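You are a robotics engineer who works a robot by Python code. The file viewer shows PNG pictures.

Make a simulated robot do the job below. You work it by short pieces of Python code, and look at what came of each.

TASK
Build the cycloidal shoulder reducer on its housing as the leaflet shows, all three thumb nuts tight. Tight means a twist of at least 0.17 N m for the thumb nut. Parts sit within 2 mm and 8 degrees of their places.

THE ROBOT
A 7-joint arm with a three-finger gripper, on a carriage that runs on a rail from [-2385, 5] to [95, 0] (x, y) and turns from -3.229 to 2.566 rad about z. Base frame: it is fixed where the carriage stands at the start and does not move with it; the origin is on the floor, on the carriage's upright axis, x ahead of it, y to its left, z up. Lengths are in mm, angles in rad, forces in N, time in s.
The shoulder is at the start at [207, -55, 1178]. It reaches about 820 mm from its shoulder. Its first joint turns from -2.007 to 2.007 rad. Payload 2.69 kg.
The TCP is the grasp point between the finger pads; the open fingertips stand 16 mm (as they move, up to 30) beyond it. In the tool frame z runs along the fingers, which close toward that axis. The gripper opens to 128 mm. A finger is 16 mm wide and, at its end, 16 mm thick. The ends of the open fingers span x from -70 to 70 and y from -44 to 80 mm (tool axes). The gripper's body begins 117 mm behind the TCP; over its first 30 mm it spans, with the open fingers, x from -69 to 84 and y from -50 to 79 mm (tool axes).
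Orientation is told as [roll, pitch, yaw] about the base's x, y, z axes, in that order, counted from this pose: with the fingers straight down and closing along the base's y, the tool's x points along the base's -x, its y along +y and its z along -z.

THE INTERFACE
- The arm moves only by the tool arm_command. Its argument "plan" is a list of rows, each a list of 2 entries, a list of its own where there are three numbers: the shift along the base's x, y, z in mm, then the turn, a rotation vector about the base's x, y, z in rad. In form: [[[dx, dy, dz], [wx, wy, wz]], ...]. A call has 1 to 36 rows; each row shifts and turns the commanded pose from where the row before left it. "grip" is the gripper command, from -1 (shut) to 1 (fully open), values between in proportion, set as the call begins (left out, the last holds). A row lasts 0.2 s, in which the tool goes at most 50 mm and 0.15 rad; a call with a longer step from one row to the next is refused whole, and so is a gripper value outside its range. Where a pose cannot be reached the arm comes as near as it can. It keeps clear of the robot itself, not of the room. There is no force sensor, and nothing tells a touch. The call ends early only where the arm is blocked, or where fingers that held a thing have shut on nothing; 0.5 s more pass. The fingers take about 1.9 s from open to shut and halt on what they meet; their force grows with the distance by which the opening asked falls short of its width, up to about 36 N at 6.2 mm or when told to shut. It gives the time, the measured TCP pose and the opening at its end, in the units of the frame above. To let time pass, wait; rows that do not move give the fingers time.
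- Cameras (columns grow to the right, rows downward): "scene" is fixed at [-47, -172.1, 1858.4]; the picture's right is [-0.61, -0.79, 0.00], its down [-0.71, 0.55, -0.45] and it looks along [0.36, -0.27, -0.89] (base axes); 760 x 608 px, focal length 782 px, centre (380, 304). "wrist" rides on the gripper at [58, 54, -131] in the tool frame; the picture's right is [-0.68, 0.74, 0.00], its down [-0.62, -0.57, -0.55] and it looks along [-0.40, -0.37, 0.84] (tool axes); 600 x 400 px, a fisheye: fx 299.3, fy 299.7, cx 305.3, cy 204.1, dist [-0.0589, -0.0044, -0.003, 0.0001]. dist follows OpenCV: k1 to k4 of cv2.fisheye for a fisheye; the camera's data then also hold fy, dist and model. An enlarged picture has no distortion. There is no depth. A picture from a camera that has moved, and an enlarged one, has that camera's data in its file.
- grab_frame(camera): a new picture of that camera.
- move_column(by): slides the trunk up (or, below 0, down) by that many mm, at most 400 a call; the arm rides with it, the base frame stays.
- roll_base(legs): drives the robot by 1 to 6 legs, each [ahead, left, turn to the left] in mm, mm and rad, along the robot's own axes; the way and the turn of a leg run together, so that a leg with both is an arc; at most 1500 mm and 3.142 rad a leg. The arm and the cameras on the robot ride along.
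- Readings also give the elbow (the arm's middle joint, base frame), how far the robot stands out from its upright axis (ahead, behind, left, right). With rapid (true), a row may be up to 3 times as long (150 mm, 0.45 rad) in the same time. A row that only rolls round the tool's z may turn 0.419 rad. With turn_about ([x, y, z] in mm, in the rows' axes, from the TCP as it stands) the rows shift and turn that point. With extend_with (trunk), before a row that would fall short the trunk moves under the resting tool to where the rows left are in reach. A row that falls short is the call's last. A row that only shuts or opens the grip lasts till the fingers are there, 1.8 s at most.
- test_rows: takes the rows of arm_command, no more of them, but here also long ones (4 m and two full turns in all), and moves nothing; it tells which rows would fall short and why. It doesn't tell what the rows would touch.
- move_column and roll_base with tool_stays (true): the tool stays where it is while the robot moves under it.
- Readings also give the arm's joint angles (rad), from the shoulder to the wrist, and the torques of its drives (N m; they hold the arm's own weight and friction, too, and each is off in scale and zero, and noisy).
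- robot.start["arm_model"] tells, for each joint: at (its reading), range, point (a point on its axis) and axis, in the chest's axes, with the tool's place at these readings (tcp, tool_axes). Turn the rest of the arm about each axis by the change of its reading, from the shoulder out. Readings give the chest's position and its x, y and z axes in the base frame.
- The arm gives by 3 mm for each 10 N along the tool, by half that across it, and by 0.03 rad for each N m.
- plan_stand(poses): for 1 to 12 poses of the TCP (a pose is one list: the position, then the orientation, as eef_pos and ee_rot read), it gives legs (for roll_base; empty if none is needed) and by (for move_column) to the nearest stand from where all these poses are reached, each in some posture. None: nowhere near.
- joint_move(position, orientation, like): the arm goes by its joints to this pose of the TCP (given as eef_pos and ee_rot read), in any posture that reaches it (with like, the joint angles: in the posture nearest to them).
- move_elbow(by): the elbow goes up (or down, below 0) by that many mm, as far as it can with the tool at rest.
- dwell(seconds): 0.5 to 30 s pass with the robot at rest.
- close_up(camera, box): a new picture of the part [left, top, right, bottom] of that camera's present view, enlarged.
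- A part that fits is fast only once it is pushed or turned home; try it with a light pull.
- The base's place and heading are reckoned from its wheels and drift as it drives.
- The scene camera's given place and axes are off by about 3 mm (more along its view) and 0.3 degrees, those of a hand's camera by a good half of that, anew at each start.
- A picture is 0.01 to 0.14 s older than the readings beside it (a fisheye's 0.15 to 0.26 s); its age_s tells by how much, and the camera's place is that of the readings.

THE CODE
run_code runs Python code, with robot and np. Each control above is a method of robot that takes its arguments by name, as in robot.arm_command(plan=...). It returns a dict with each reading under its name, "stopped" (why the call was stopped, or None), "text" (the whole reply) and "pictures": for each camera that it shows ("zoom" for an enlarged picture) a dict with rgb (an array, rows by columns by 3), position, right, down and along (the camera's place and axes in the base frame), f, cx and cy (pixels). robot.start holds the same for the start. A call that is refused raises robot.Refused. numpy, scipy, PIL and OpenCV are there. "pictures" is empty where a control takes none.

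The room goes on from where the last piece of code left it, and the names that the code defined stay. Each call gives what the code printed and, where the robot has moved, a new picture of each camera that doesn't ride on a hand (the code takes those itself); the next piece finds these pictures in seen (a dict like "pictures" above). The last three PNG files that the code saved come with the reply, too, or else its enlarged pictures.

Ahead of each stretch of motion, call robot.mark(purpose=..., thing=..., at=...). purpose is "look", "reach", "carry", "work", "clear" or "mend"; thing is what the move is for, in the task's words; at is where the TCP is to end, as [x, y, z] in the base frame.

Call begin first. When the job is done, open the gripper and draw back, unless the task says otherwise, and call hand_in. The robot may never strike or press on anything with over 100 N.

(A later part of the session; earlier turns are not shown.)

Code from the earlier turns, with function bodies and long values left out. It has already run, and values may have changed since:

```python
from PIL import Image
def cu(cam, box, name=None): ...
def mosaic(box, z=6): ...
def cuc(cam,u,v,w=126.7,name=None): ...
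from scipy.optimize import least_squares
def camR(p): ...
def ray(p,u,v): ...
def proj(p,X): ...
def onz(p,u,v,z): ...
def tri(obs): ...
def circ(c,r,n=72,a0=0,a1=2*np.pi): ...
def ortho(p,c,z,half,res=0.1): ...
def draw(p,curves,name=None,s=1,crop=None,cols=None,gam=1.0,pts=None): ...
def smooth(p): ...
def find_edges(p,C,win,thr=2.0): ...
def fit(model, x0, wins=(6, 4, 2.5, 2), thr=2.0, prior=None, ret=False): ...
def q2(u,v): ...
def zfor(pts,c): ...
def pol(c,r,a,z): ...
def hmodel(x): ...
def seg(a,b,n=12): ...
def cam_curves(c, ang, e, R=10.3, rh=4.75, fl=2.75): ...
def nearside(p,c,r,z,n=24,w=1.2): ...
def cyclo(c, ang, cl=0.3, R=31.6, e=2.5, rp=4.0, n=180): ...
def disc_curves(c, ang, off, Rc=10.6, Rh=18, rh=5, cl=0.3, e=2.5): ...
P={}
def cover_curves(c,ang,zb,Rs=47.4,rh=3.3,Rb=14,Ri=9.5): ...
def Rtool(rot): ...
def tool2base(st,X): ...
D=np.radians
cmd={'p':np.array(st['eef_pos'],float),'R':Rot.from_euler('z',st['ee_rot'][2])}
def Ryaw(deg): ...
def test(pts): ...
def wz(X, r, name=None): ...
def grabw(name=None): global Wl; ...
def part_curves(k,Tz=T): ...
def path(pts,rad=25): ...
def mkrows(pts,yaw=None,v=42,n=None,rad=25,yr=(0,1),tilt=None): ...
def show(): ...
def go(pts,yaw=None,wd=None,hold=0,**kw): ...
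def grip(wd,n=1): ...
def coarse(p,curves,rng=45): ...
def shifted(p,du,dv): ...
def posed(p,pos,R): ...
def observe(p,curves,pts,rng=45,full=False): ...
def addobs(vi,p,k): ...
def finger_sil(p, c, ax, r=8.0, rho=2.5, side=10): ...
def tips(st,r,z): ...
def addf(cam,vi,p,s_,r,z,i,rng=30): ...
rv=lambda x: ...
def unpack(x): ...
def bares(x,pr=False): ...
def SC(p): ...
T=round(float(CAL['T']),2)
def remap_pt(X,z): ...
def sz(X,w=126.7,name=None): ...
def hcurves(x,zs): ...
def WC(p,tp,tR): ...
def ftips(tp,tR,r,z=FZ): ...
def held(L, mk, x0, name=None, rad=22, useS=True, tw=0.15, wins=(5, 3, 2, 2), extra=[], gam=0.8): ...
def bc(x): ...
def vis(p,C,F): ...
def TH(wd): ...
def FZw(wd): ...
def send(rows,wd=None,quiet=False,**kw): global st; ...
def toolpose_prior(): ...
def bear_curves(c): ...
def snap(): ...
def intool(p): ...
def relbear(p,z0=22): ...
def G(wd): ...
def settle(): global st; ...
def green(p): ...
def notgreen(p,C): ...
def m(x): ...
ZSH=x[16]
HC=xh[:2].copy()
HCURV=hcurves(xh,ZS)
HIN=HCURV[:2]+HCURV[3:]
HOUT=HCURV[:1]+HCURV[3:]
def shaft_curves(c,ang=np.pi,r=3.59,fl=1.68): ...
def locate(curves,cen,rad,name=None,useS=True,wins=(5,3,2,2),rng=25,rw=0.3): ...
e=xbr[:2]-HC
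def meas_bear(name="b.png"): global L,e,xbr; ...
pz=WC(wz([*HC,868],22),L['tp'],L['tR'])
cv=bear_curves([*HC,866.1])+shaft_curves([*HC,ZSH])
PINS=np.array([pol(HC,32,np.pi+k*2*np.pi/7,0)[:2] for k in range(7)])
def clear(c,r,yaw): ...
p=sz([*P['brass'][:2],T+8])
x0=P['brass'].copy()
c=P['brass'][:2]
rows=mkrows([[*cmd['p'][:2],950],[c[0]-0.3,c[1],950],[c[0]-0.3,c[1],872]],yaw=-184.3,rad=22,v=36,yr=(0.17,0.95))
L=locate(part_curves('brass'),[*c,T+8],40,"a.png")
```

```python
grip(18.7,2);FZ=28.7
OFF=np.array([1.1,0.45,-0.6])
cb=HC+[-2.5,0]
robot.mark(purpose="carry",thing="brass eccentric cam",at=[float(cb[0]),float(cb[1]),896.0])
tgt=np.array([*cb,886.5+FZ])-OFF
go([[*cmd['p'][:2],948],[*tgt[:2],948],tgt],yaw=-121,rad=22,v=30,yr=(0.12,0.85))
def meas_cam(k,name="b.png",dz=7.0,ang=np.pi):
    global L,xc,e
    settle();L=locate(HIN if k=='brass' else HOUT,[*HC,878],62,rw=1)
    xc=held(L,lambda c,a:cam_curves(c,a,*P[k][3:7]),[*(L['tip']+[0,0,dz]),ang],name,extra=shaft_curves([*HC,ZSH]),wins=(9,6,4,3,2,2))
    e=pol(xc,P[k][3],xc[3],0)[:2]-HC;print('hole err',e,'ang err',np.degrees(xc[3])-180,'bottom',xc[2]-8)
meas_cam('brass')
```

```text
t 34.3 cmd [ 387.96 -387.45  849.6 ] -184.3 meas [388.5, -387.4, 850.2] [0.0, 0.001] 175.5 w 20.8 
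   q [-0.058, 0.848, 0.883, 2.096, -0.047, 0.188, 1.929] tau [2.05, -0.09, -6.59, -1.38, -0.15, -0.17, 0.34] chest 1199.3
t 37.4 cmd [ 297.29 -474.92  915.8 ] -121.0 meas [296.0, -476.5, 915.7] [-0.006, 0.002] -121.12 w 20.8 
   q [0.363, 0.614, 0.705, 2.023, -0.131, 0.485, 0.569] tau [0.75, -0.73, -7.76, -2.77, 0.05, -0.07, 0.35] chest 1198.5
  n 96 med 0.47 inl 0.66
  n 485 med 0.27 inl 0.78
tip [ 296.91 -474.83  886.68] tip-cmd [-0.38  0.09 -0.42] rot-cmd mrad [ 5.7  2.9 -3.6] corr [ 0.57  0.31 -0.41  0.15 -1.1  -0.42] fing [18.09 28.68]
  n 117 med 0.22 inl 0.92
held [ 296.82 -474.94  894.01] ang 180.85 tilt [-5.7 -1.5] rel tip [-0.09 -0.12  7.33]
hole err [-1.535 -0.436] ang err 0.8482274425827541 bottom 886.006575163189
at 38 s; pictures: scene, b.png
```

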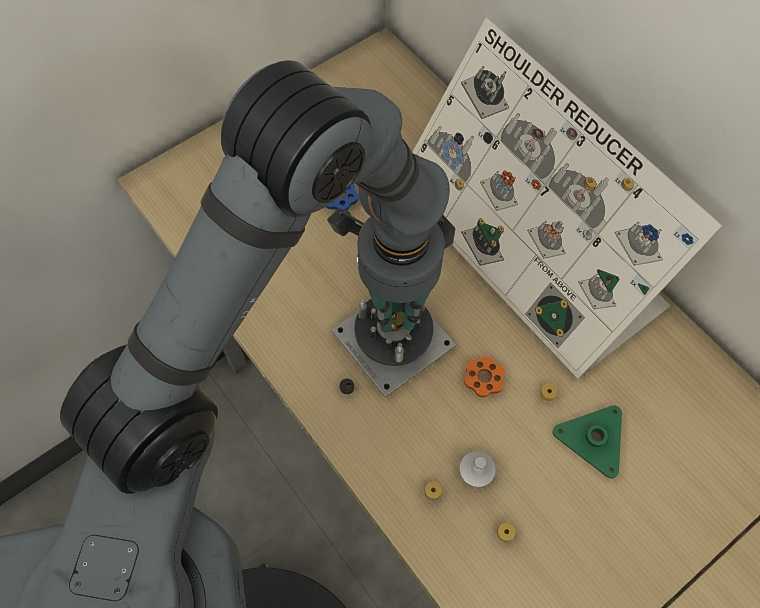

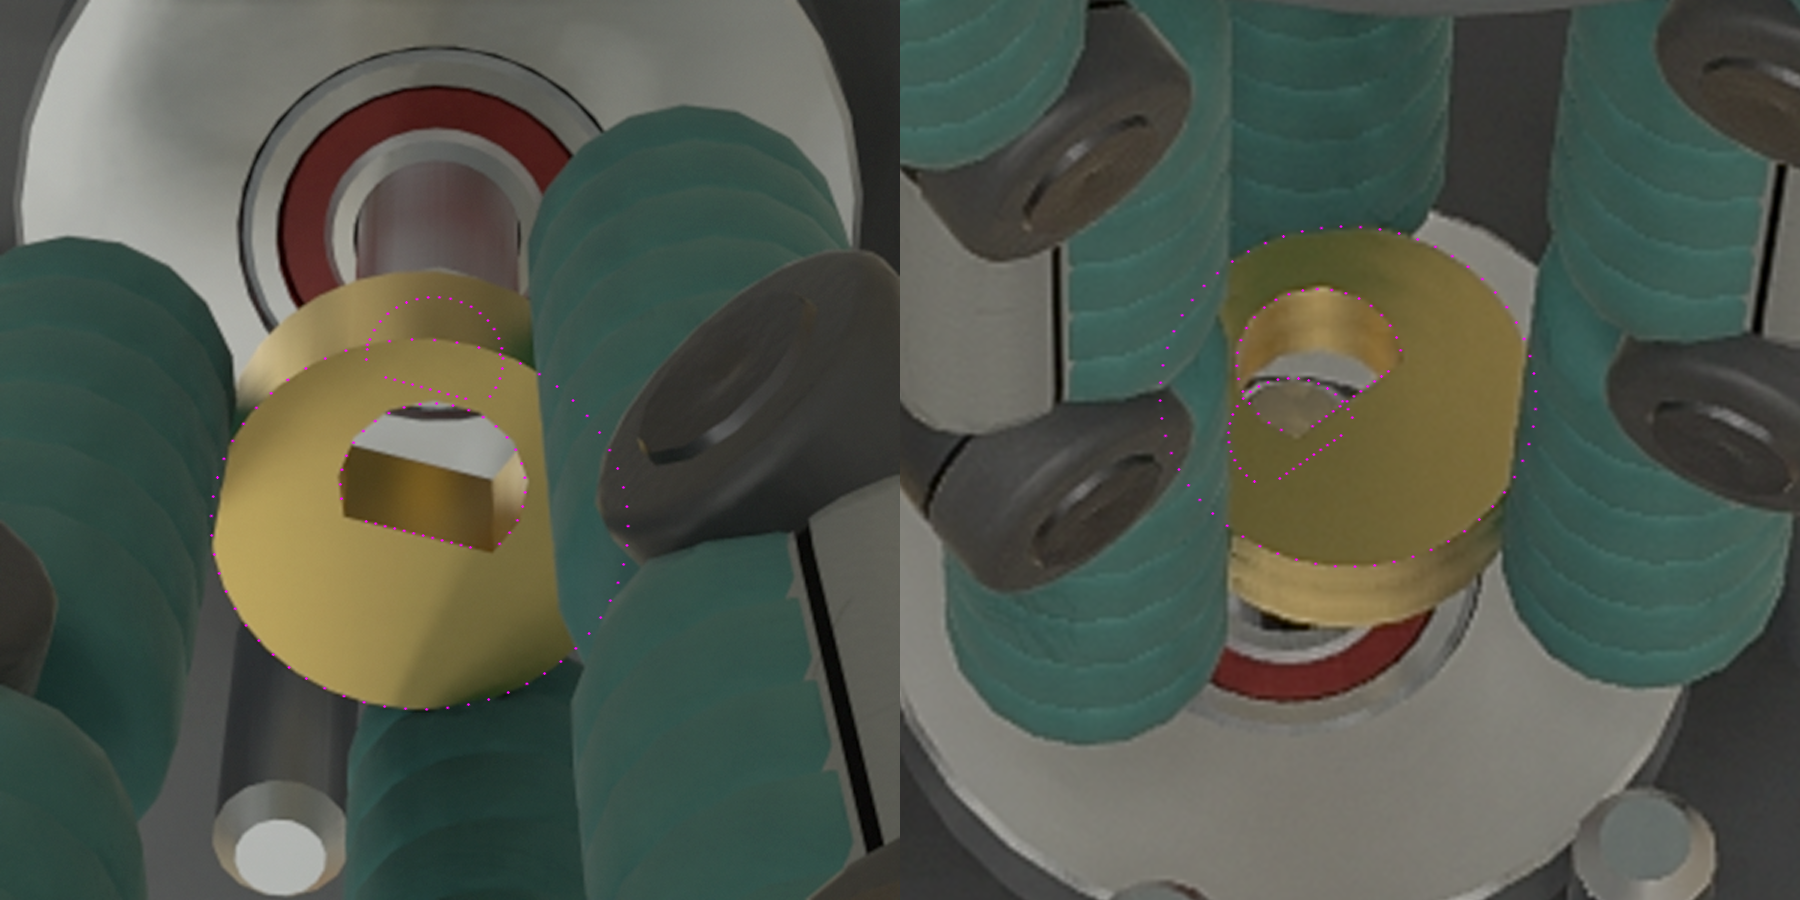

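```python
go([cmd['p']+[-0.7*e[0],-0.7*e[1],883.5-(xc[2]-8)]],yaw=cmd['yaw']-(np.degrees(xc[3])-180),n=2);meas_cam('brass')
```

```text
t 38.5 cmd [ 298.36 -474.61  913.29] -121.85 meas [297.7, -474.9, 912.9] [-0.005, 0.002] -121.81 w 20.8 
   q [0.358, 0.616, 0.71, 2.019, -0.129, 0.48, 0.581] tau [0.7, -0.96, -7.8, -3.24, -0.08, 0.06, 0.42] chest 1198.5
  n 94 med 0.46 inl 0.68
  n 485 med 0.3 inl 0.73
tip [ 298.85 -474.74  884.81] tip-cmd [ 0.49 -0.13  0.22] rot-cmd mrad [5.9 3.1 2.6] corr [ 0.66 -0.23 -0.22  1.12 -0.35  0.01] fing [18.12 28.63]
  n 119 med 0.23 inl 0.92
held [ 298.72 -474.86  892.06] ang 180.32 tilt [-7.1 -0.1] rel tip [-0.13 -0.12  7.25]
hole err [ 0.366 -0.379] ang err 0.3223847488848719 bottom 884.0581677217598
at 39 s; pictures: scene, b.png
```

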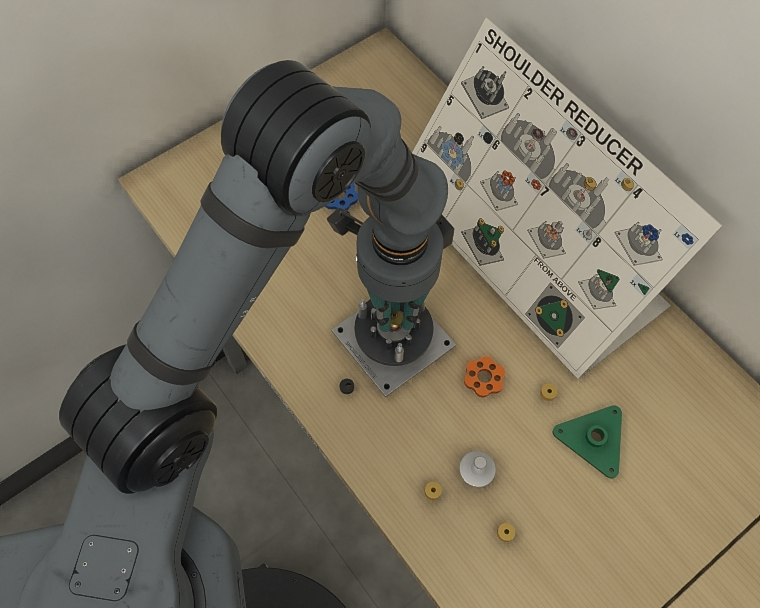

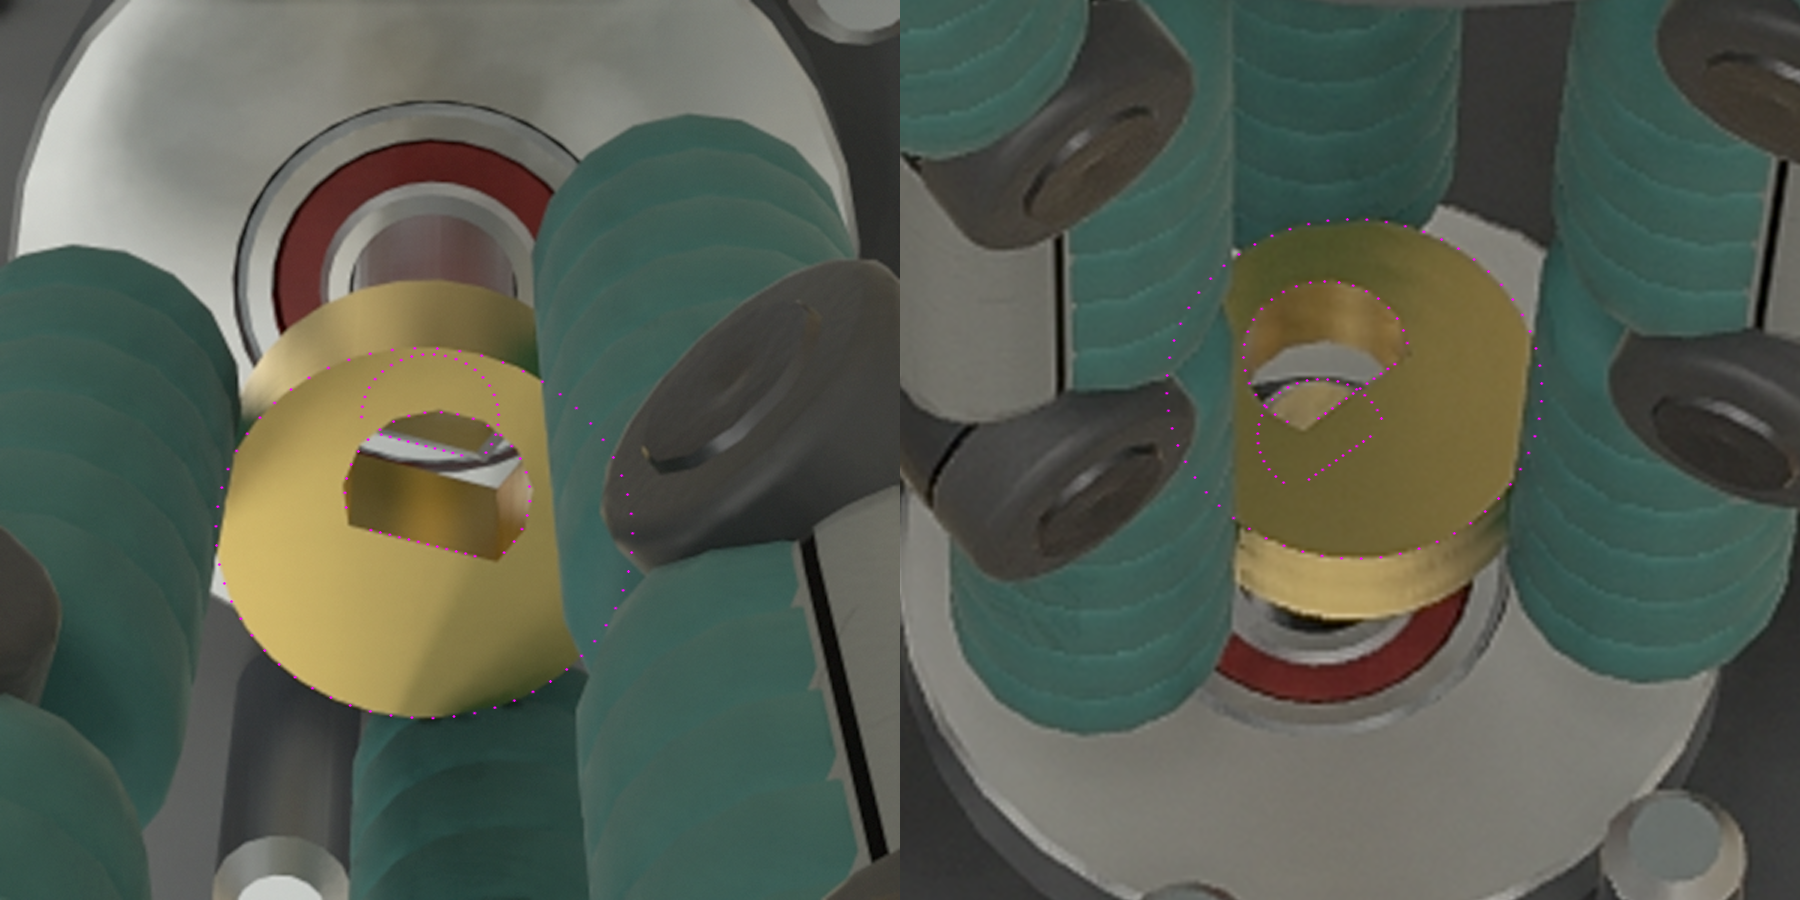

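```python
go([cmd['p']+[-e[0],-e[1],-0.6],cmd['p']+[-e[0],-e[1],-5.5]],n=4,rad=0.5);meas_cam('brass',dz=7.25)
```

```text
t 40.0 cmd [ 297.99 -474.23  907.79] -121.85 meas [297.8, -475.3, 906.7] [-0.006, 0.002] -121.81 w 20.8 
   q [0.354, 0.618, 0.73, 2.018, -0.129, 0.463, 0.592] tau [0.3, -1.88, -7.73, -3.8, 0.25, -0.26, 0.32] chest 1198.4
  n 93 med 0.43 inl 0.65
  n 474 med 0.28 inl 0.77
tip [ 298.72 -474.54  878.56] tip-cmd [ 0.73 -0.3  -0.53] rot-cmd mrad [5.4 4.9 1.4] corr [ 0.8   0.03  0.27  0.75 -0.19  0.32] fing [18.07 28.65]
  n 118 med 0.2 inl 0.9
held [ 298.64 -474.63  885.89] ang 180.73 tilt [-7.   2.9] rel tip [-0.09 -0.09  7.33]
hole err [ 0.284 -0.127] ang err 0.7250739552160326 bottom 877.8926201873312
at 41 s; pictures: scene, b.png
```

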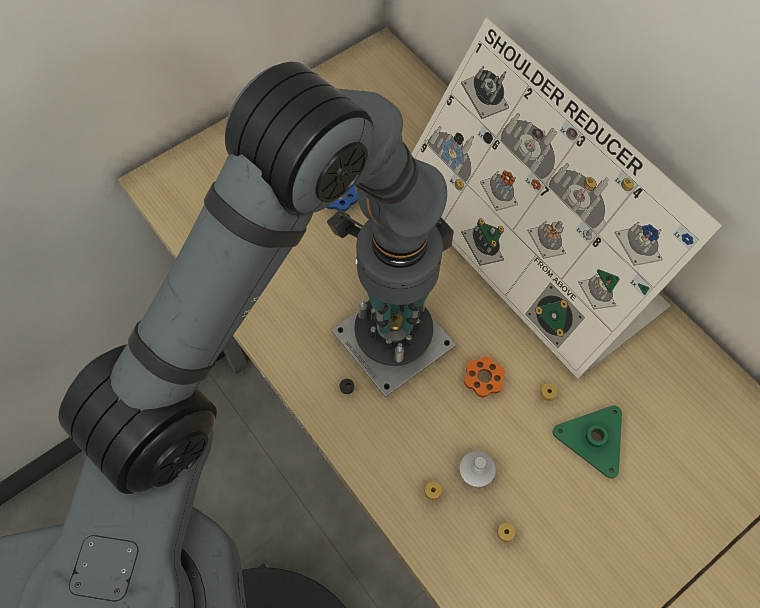

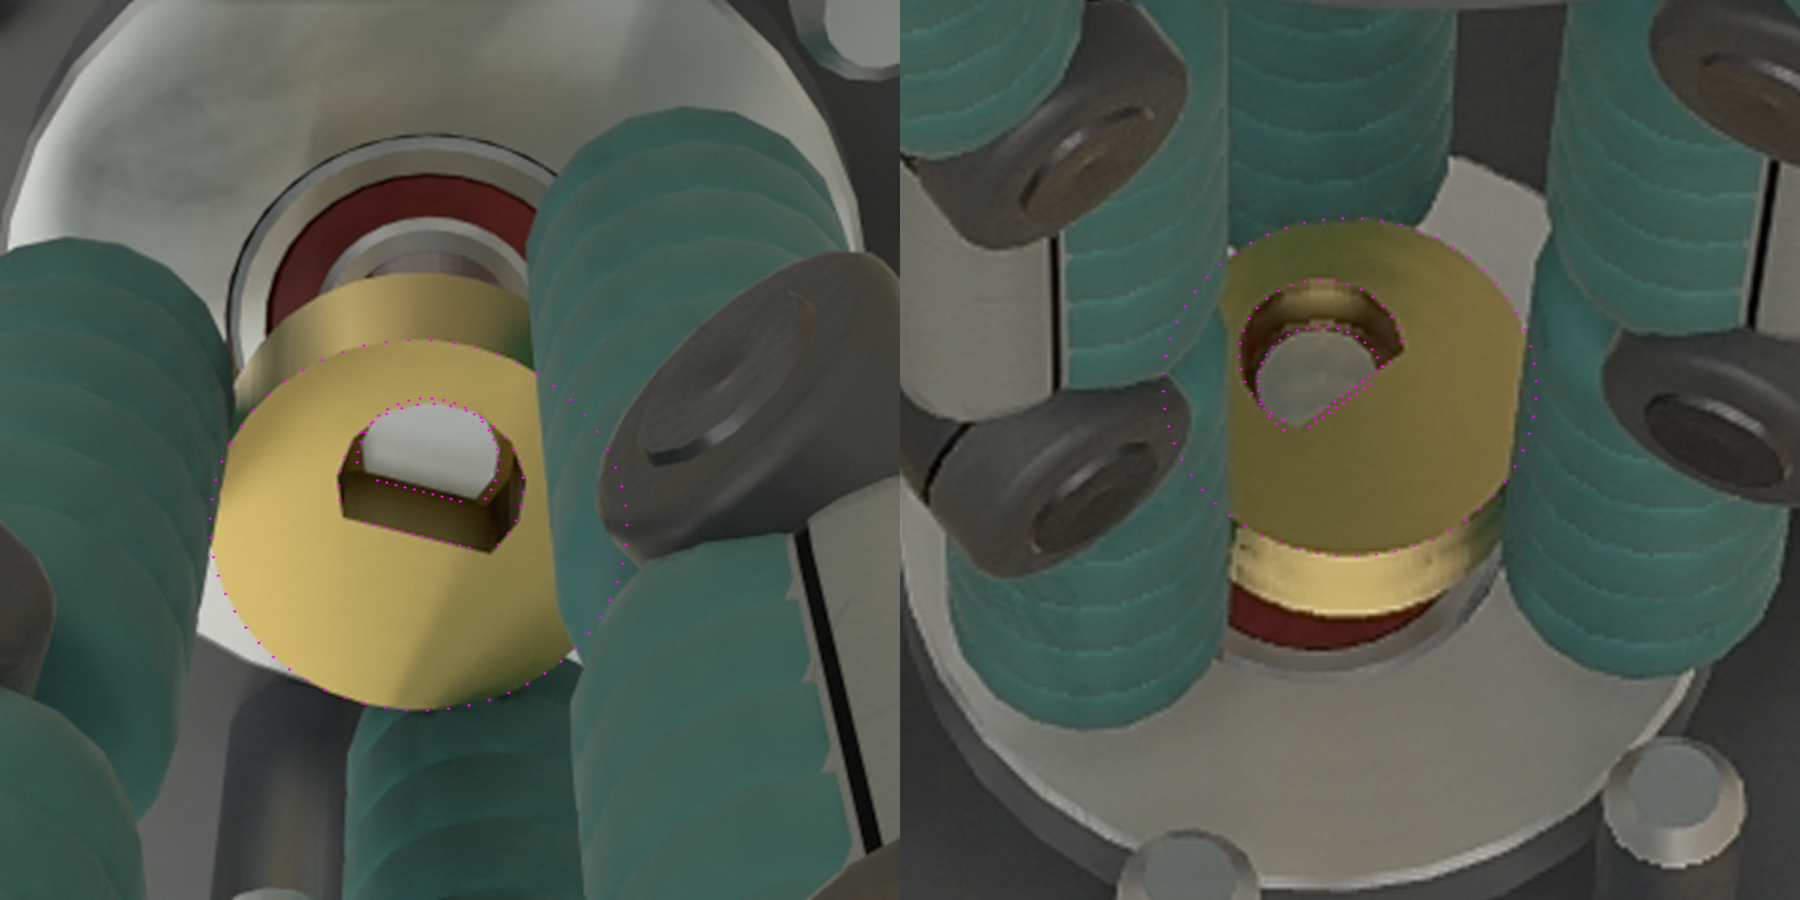

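```python
go([cmd['p']+[-0.5,0.1,-3],cmd['p']+[-0.5,0.1,-11.8]],yaw=cmd['yaw']-0.5,v=5,rad=2)
robot.mark(purpose="clear",thing="brass eccentric cam",at=[float(cb[0]),float(cb[1]),950.0])
grip(25,2)
meas_cam('brass',dz=7.25)
test([([*cb,950],-122),([*P['blue'][:2],950],-142),([*P['blue'][:2],852],-142)])
```

```text
t 41.7 cmd [ 297.49 -474.13  895.99] -122.35 meas [297.2, -474.9, 896.7] [-0.005, 0.0] -122.27 w 20.8 
   q [0.351, 0.627, 0.763, 2.016, -0.117, 0.426, 0.606] tau [1.39, -1.0, -7.27, -3.02, 0.1, -0.17, 0.3] chest 1198.5
t 42.4 cmd [ 297.49 -474.13  895.99] -122.35 meas [297.0, -474.8, 897.1] [-0.005, 0.0] -122.27 w 25.2 
   q [0.351, 0.627, 0.761, 2.018, -0.117, 0.424, 0.604] tau [0.61, -0.55, -7.22, -3.31, 0.03, -0.12, 0.38] chest 1198.5
  n 112 med 0.49 inl 0.69
  n 428 med 0.31 inl 0.73
tip [ 297.98 -474.17  867.91] tip-cmd [ 0.49 -0.03  0.61] rot-cmd mrad [4.5 3.9 2.5] corr [ 1.3  -0.36 -0.26  1.22 -0.05  1.5 ] fing [20.51 28.91]
  n 135 med 0.26 inl 0.8
held [ 298.2  -474.41  874.49] ang 180.79 tilt [-1.7 14.1] rel tip [ 0.22 -0.25  6.58]
hole err [-0.149  0.091] ang err 0.7901911820393366 bottom 866.4859074096445
every row is in reach
at 43 s; pictures: scene, b.png
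```

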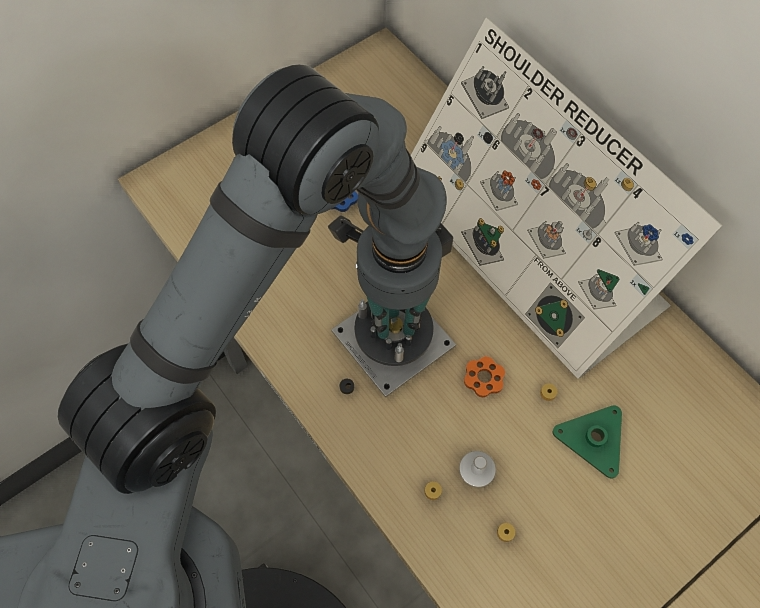

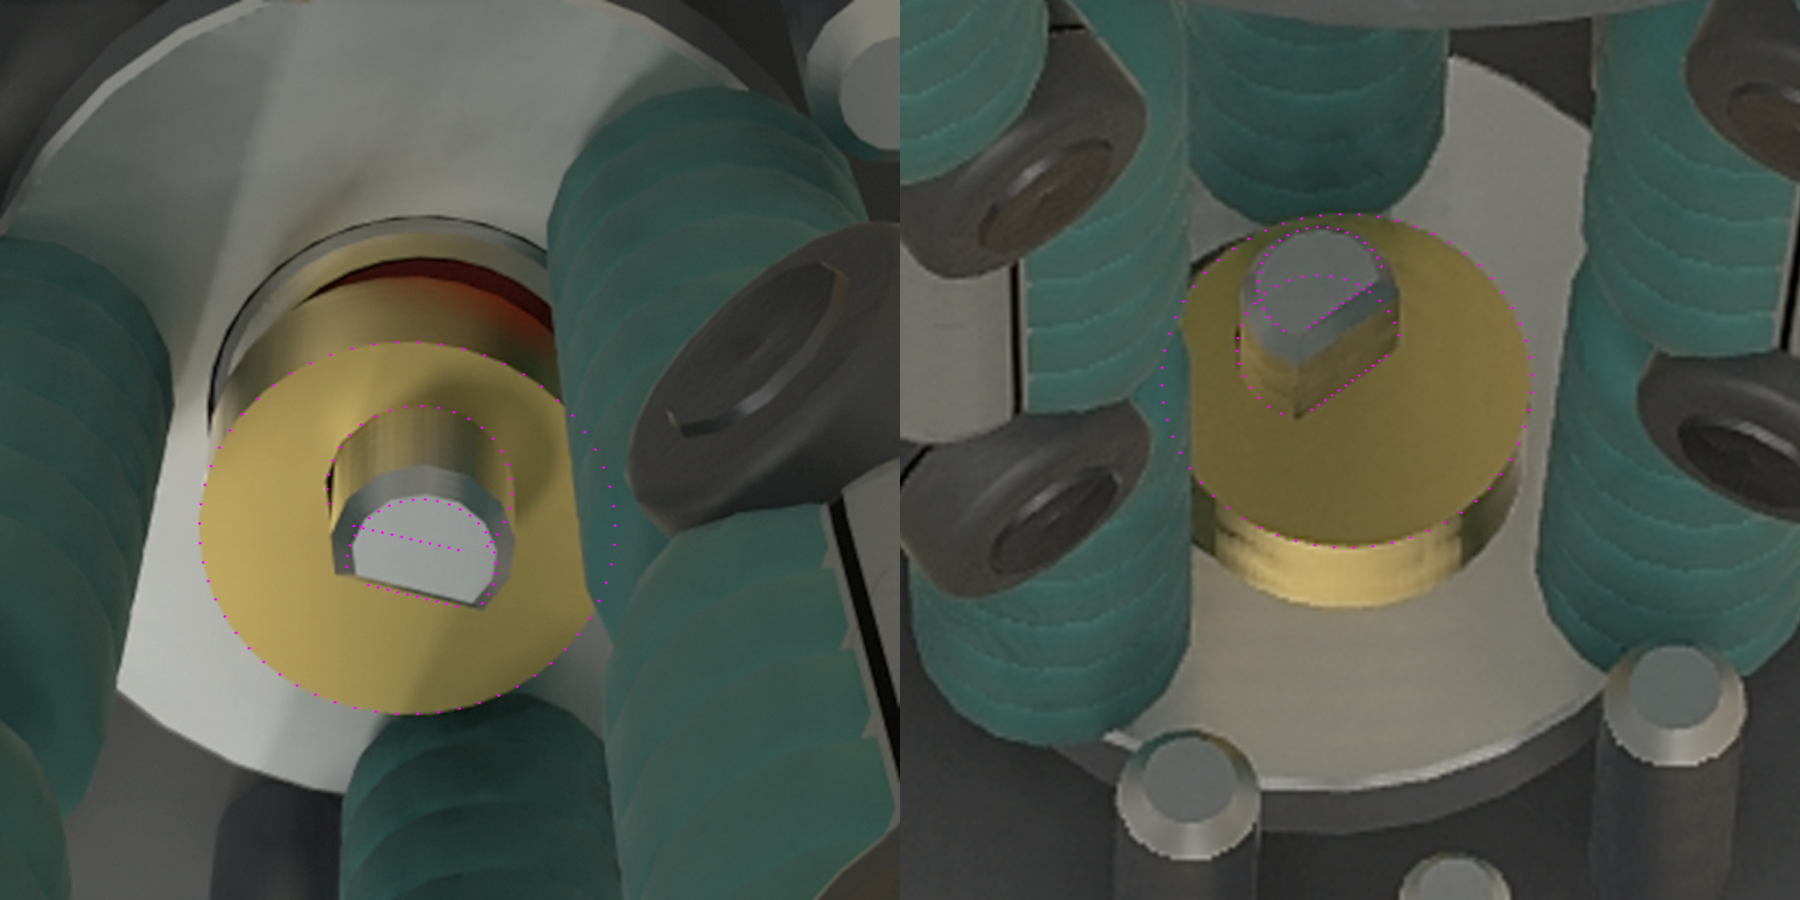

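```python
go([[*cmd['p'][:2],935]],v=25)
c=P['blue'][:2];FZ=FZw(60)
robot.mark(purpose="reach",thing="blue cycloid disc",at=[float(c[0]),float(c[1]),853.0])
go([[*cmd['p'][:2],952],[*(c+[-60,20]),952],[*c,900],[*c,860]],yaw=-142.15,wd=60,rad=40,v=40);settle()
L=locate(part_curves('blue'),[*c,T+8],55,"a.png",rw=0.6)
print(L['tip'][:2]-c)
p=sz([*HC,875])
xbs=fit(lambda x:[(p,l) for l in [circ([x[0],x[1],874.3],10.49,60,D(30),D(270)),nearside(p,x,10.49,866.4)]]],[*cb],wins=(3,2,2));print('cam centre',xbs,xbs-HC)
draw(p,[circ([*xbs,874.3],10.49,60)]+HCURV+shaft_curves([*HC,ZSH]),"b.png",s=3,crop=(220,140,540,460));
```

```text
Traceback (most recent call last):
  File "code41", line 9
    xbs=fit(lambda x:[(p,l) for l in [circ([x[0],x[1],874.3],10.49,60,D(30),D(270)),nearside(p,x,10.49,866.4)]]],[*cb],wins=(3,2,2));print('cam centre',xbs,xbs-HC)
                                                                                                               ^
SyntaxError: closing parenthesis ']' does not match opening parenthesis '('
at 43 s; pictures: none, as the robot has not moved
```

```python
go([[*cmd['p'][:2],935]],v=25)
c=P['blue'][:2];FZ=FZw(60)
robot.mark(purpose="reach",thing="blue cycloid disc",at=[float(c[0]),float(c[1]),853.0])
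go([[*cmd['p'][:2],952],[*(c+[-60,20]),952],[*c,900],[*c,860]],yaw=-142.15,wd=60,rad=40,v=40);settle()
L=locate(part_curves('blue'),[*c,T+8],55,"a.png",rw=0.6)
print(L['tip'][:2]-c)
p=sz([*HC,875])
xbs=fit(lambda x:[(p,l) for l in [circ([x[0],x[1],874.3],10.49,60,D(30),D(270)),nearside(p,x,10.49,866.4)]],[*cb],wins=(3,2,2));print('cam centre',xbs,xbs-HC)
draw(p,[circ([*xbs,874.3],10.49,60)]+HCURV+shaft_curves([*HC,ZSH]),"b.png",s=3,crop=(220,140,540,460));
```

```text
t 43.8 cmd [ 297.49 -474.13  935.  ] -122.35 meas [296.6, -475.8, 936.1] [-0.005, 0.0] -122.21 w 25.2 
   q [0.365, 0.609, 0.641, 2.023, -0.15, 0.557, 0.571] tau [1.53, -0.96, -6.93, -3.85, -0.09, 0.11, 0.25] chest 1198.4
t 46.4 cmd [ 548.54 -559.52  860.  ] -142.15 meas [546.8, -558.4, 860.1] [-0.006, 0.0] -141.92 w 60.6 
   q [0.379, 0.113, 1.412, 0.602, -0.377, 1.339, 1.154] tau [0.79, -0.48, -11.56, -5.61, 0.08, -0.13, 0.31] chest 1198.5
  n 132 med 0.38 inl 0.76
  n 532 med 0.24 inl 0.89
tip [ 548.61 -557.92  830.6 ] tip-cmd [ 0.07  1.59 -0.16] rot-cmd mrad [4.4 9.6 5.6] corr [ 0.93  0.22 -0.47  0.04  7.2   2.36] fing [38.09 29.25]
[0.07  1.595]
  n 84 med 0.23 inl 0.95
cam centre [ 298.333 -474.392] [-2.553  0.076]
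at 47 s; pictures: scene, a.png, b.png
```

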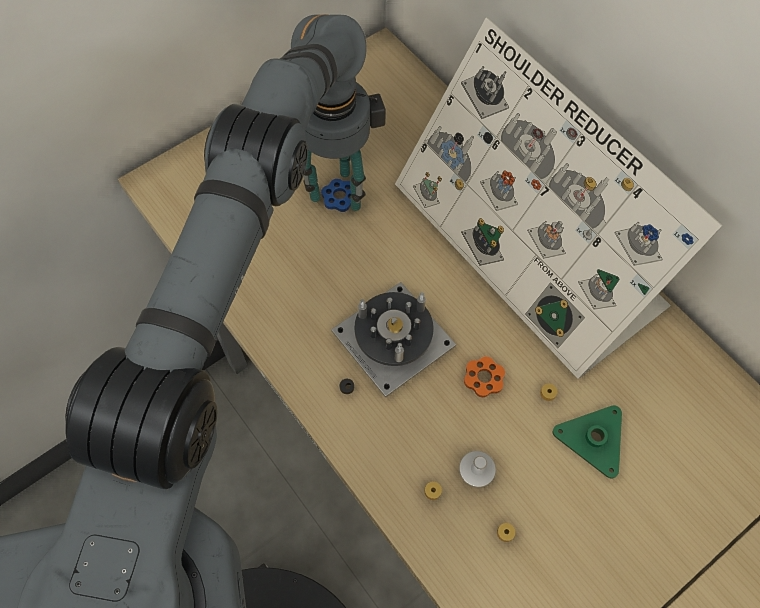

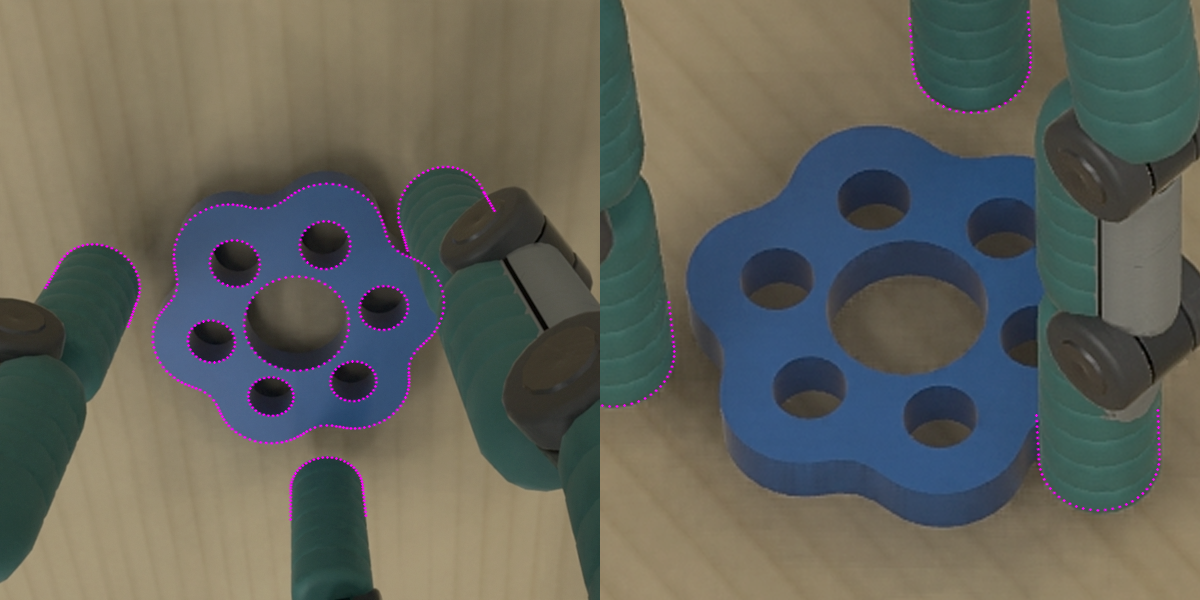

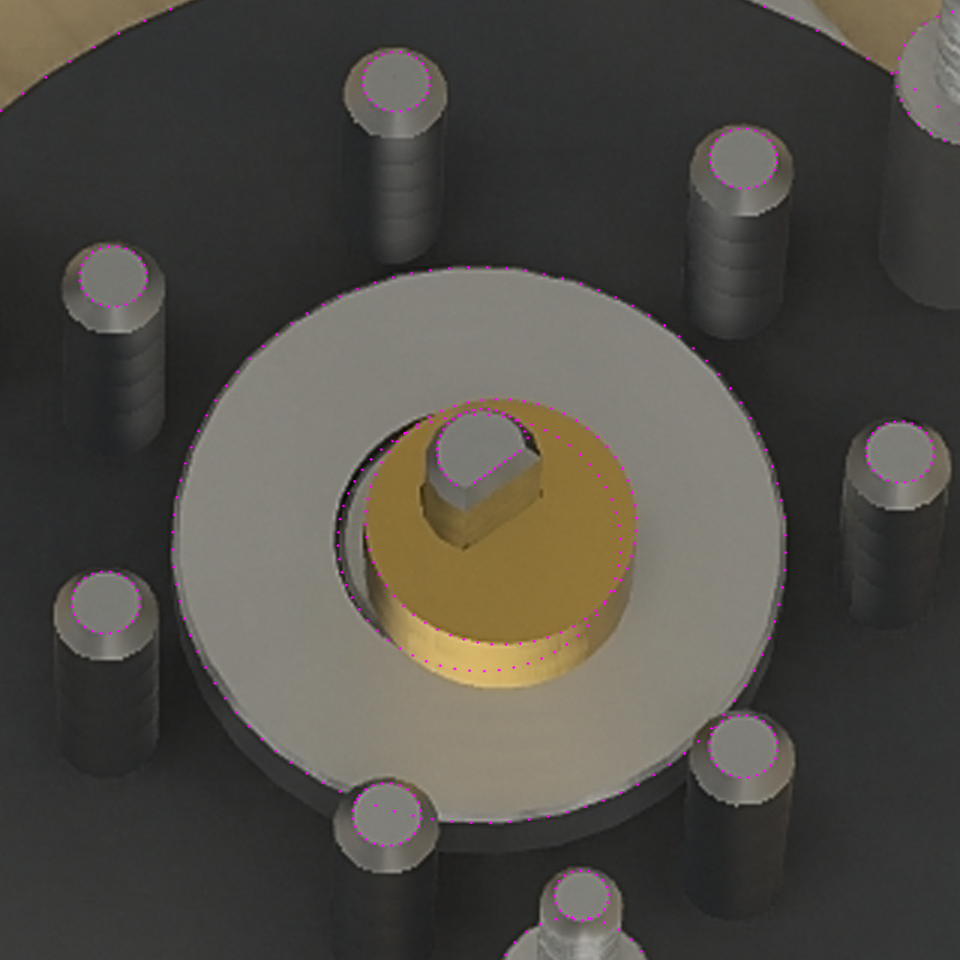

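```python
go([cmd['p']+[-0.1,-1.2,-7.4]],yaw=-142.35,v=5)
grip(47.7,2);FZ=FZw(50)
BOX=[245,105,365,225]
s0=snap()
robot.mark(purpose="carry",thing="blue cycloid disc",at=[float(xbs[0]),float(xbs[1]),914.0])
go([cmd['p']+[0,0,8]],v=8);s1=snap();settle();s2=snap()
def reldisc(p,k,z0=25):
    q=intool(p);green(q);off=np.pi/6 if k=='blue' else 0
    def cv(x):
        c=np.array(x[:3]);return [(C-c)@rv([x[4],x[5],0]).T+c for C in disc_curves(c,x[3],off,*P[k][3:])]
    x0=np.array([0,0,z0,np.pi/2-off,0,0]);du,dv=coarse(q,cv(x0),25);t=proj(q,x0[:3])[0]+[du,dv]
    x0[2]=least_squares(lambda z:proj(q,np.array([0,0,z[0]]))[0]-t,[z0]).x[0]
    x=fit(lambda x:[(q,C,notgreen(q,C)) for C in cv(x)],x0,wins=(5,3,2,2))
    print('  rel',x[:3].round(2),round(np.degrees(x[3]-x0[3]),2),x[4:].round(1));return x
for s in (s0,s1,s2): xr=reldisc(s,'blue')
Image.fromarray(np.hstack([s0['rgb'],s1['rgb'],s2['rgb']])).save("a.png")
```

```text
t 47.5 cmd [ 548.44 -560.72  852.6 ] -142.35 meas [548.0, -561.4, 853.2] [-0.006, 0.0] -142.38 w 60.6 
   q [0.396, 0.093, 1.457, 0.532, -0.387, 1.368, 1.155] tau [1.54, -0.87, -11.62, -5.96, 0.08, -0.12, 0.3] chest 1198.5
t 48.5 cmd [ 548.44 -560.72  852.6 ] -142.35 meas [548.0, -561.4, 853.3] [-0.006, 0.0] -142.38 w 50.7 
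   q [0.396, 0.094, 1.456, 0.534, -0.386, 1.367, 1.155] tau [0.93, -0.6, -11.55, -5.97, 0.01, -0.09, 0.35] chest 1198.5
t 49.2 cmd [ 548.44 -560.72  860.6 ] -142.35 meas [549.0, -561.8, 860.0] [-0.006, 0.0] -142.38 w 50.5 
   q [0.396, 0.093, 1.442, 0.536, -0.391, 1.382, 1.15] tau [1.55, -0.99, -11.08, -6.51, -0.15, 0.01, 0.26] chest 1198.4
  n 330 med 0.26 inl 0.98
  rel [-0.16 -0.08 25.69] -0.16 [-6.4 -1.5]
  n 330 med 0.25 inl 0.99
  rel [-0.16 -0.09 25.7 ] -0.18 [-6.4 -1. ]
  n 330 med 0.25 inl 0.98
  rel [-0.16 -0.08 25.71] -0.16 [-6.1 -1.1]
at 50 s; pictures: scene, a.png
```

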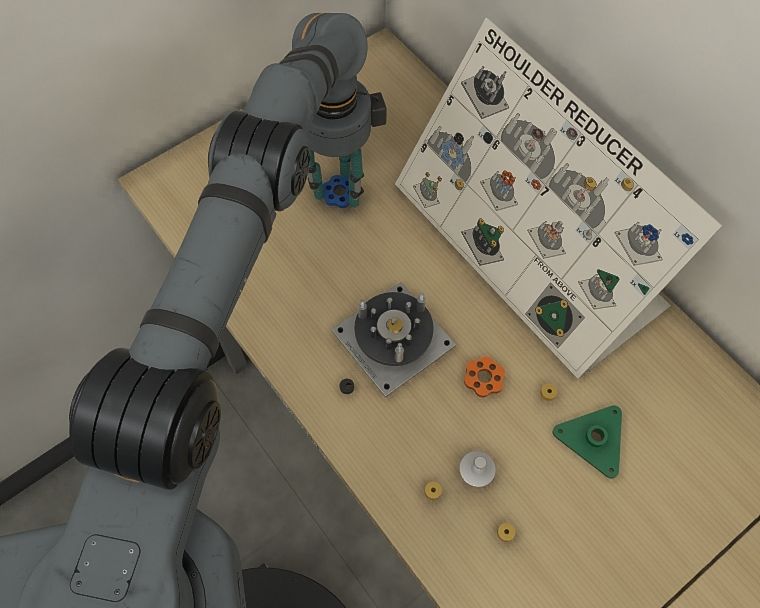

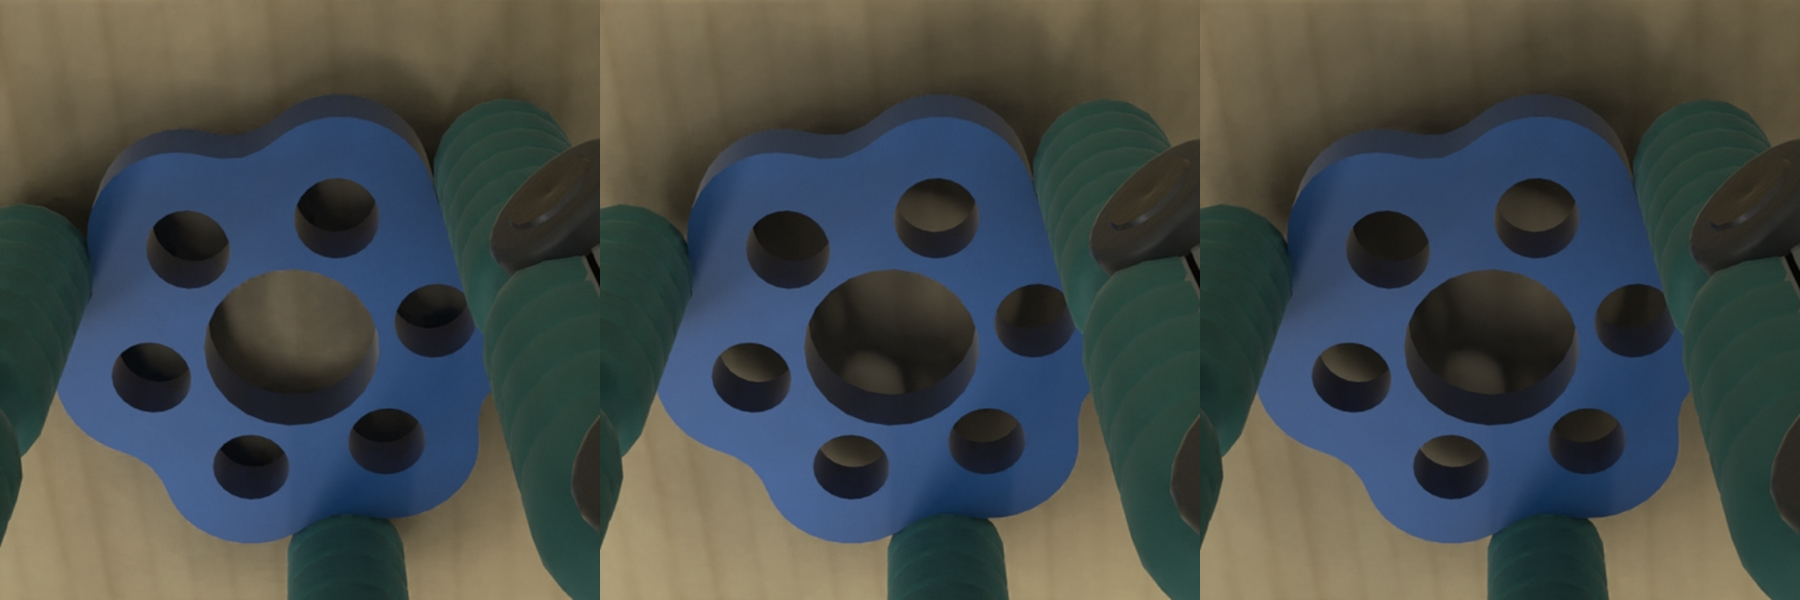

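```python
OFF=np.array([0.6,0.1,-0.3])
tgt=np.array([*xbs,886+33.7])-OFF
go([[*(cmd['p'][:2]+[-10,3]),900],[420,-515,950],[*tgt[:2],950],tgt],yaw=-150.1,rad=22,v=30,tilt=[-0.003,-0.003])
def meas_disc(k,goal,ang,name="b.png",dz=3.9):
    global L,xd,e,ea
    settle();L=locate(HOUT,[*HC,878],62,rw=0.8);off=np.pi/6 if k=='blue' else 0
    xd=held(L,lambda c,a:disc_curves(c,a,off,*P[k][3:]),[*(L['tip']+[0,0,dz]),ang],name,rad=38,extra=HCURV[3:10],wins=(6,4,3,2,2),tw=0.05)
    e=xd[:2]-goal;ea=np.degrees(xd[3]-ang);print('err',e,'ang err',ea,'bottom',xd[2]-8)
meas_disc('blue',xbs,D(30))
```

```text
t 52.9 cmd [ 297.73 -474.49  920.  ] -150.1 meas [298.2, -473.8, 921.1] [-0.006, 0.003] -149.89 w 50.9 
   q [0.234, 0.784, 0.712, 1.958, -0.138, 0.552, 1.002] tau [1.64, -0.61, -7.39, -3.5, 0.07, -0.14, 0.34] chest 1198.5
  n 115 med 0.52 inl 0.68
  n 371 med 0.33 inl 0.75
tip [ 299.64 -473.32  891.41] tip-cmd [1.91 1.17 1.05] rot-cmd mrad [ 7.3 -2.7  4.1] corr [ 0.43  0.16 -0.81  0.   -2.41  0.11] fing [33.02 29.69]
  n 586 med 0.24 inl 0.91
held [ 299.46 -473.31  895.32] ang 30.35 tilt [ 0.3 -3.7] rel tip [-0.18  0.01  3.91]
err [1.127 1.078] ang err 0.34613120460939323 bottom 887.3189146131169
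at 53 s; pictures: scene, b.png
```

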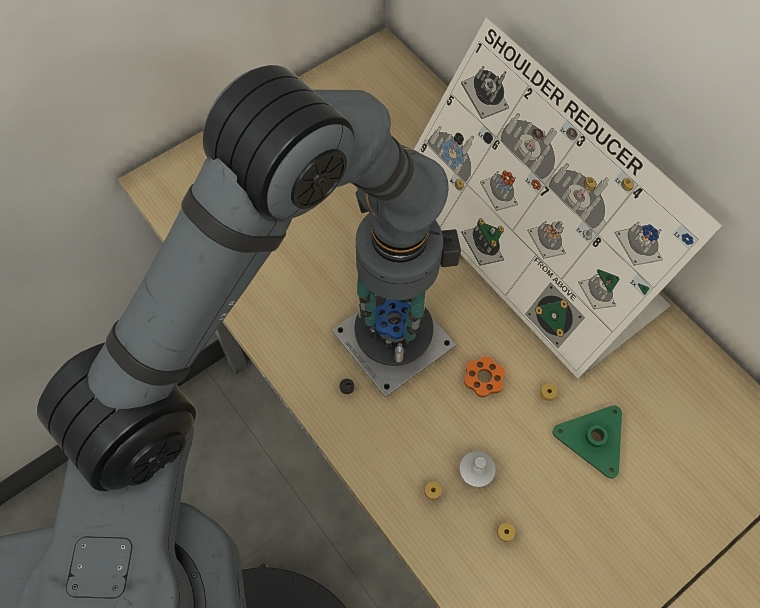

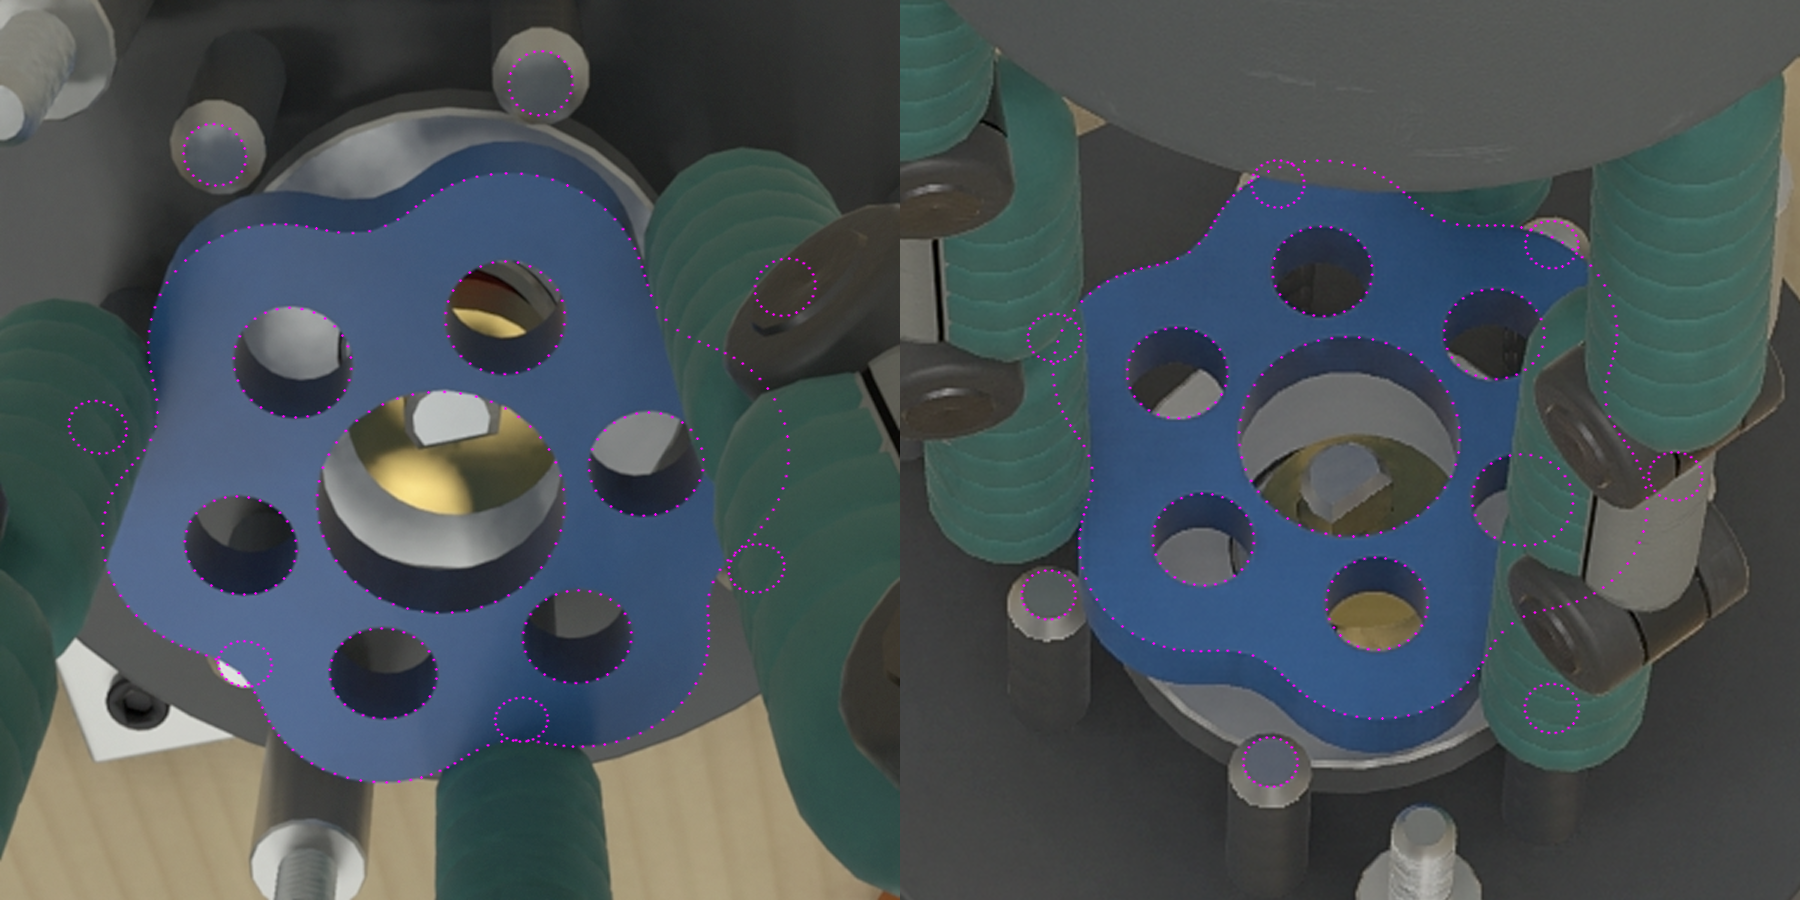

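```python
d=np.r_[-0.7*e,0]
go([cmd['p']+d+[0,0,-1.5],cmd['p']+d+[0,0,-5.6]],yaw=cmd['yaw']-ea,n=4,rad=1,yr=(0,0.5))
meas_disc('blue',xbs,D(30))
```

```text
t 54.3 cmd [ 296.94 -475.25  914.4 ] -150.45 meas [297.8, -475.4, 913.9] [-0.004, 0.003] -150.4 w 50.9 
   q [0.234, 0.787, 0.731, 1.955, -0.134, 0.536, 1.012] tau [0.56, -0.23, -7.69, -2.95, 0.07, -0.13, 0.36] chest 1198.5
  n 118 med 0.57 inl 0.64
  n 376 med 0.25 inl 0.78
tip [ 299.07 -474.38  885.32] tip-cmd [2.13 0.87 0.56] rot-cmd mrad [ 7.4 -2.3  2.1] corr [ 0.69 -0.37  1.35  2.05 -1.15  1.42] fing [33.1  29.48]
  n 590 med 0.25 inl 0.89
held [ 298.84 -474.31  889.05] ang 29.89 tilt [ 0.9 -2.6] rel tip [-0.23  0.06  3.73]
err [0.512 0.081] ang err -0.1137143032584051 bottom 881.0494217641999
at 55 s; pictures: scene, b.png
```

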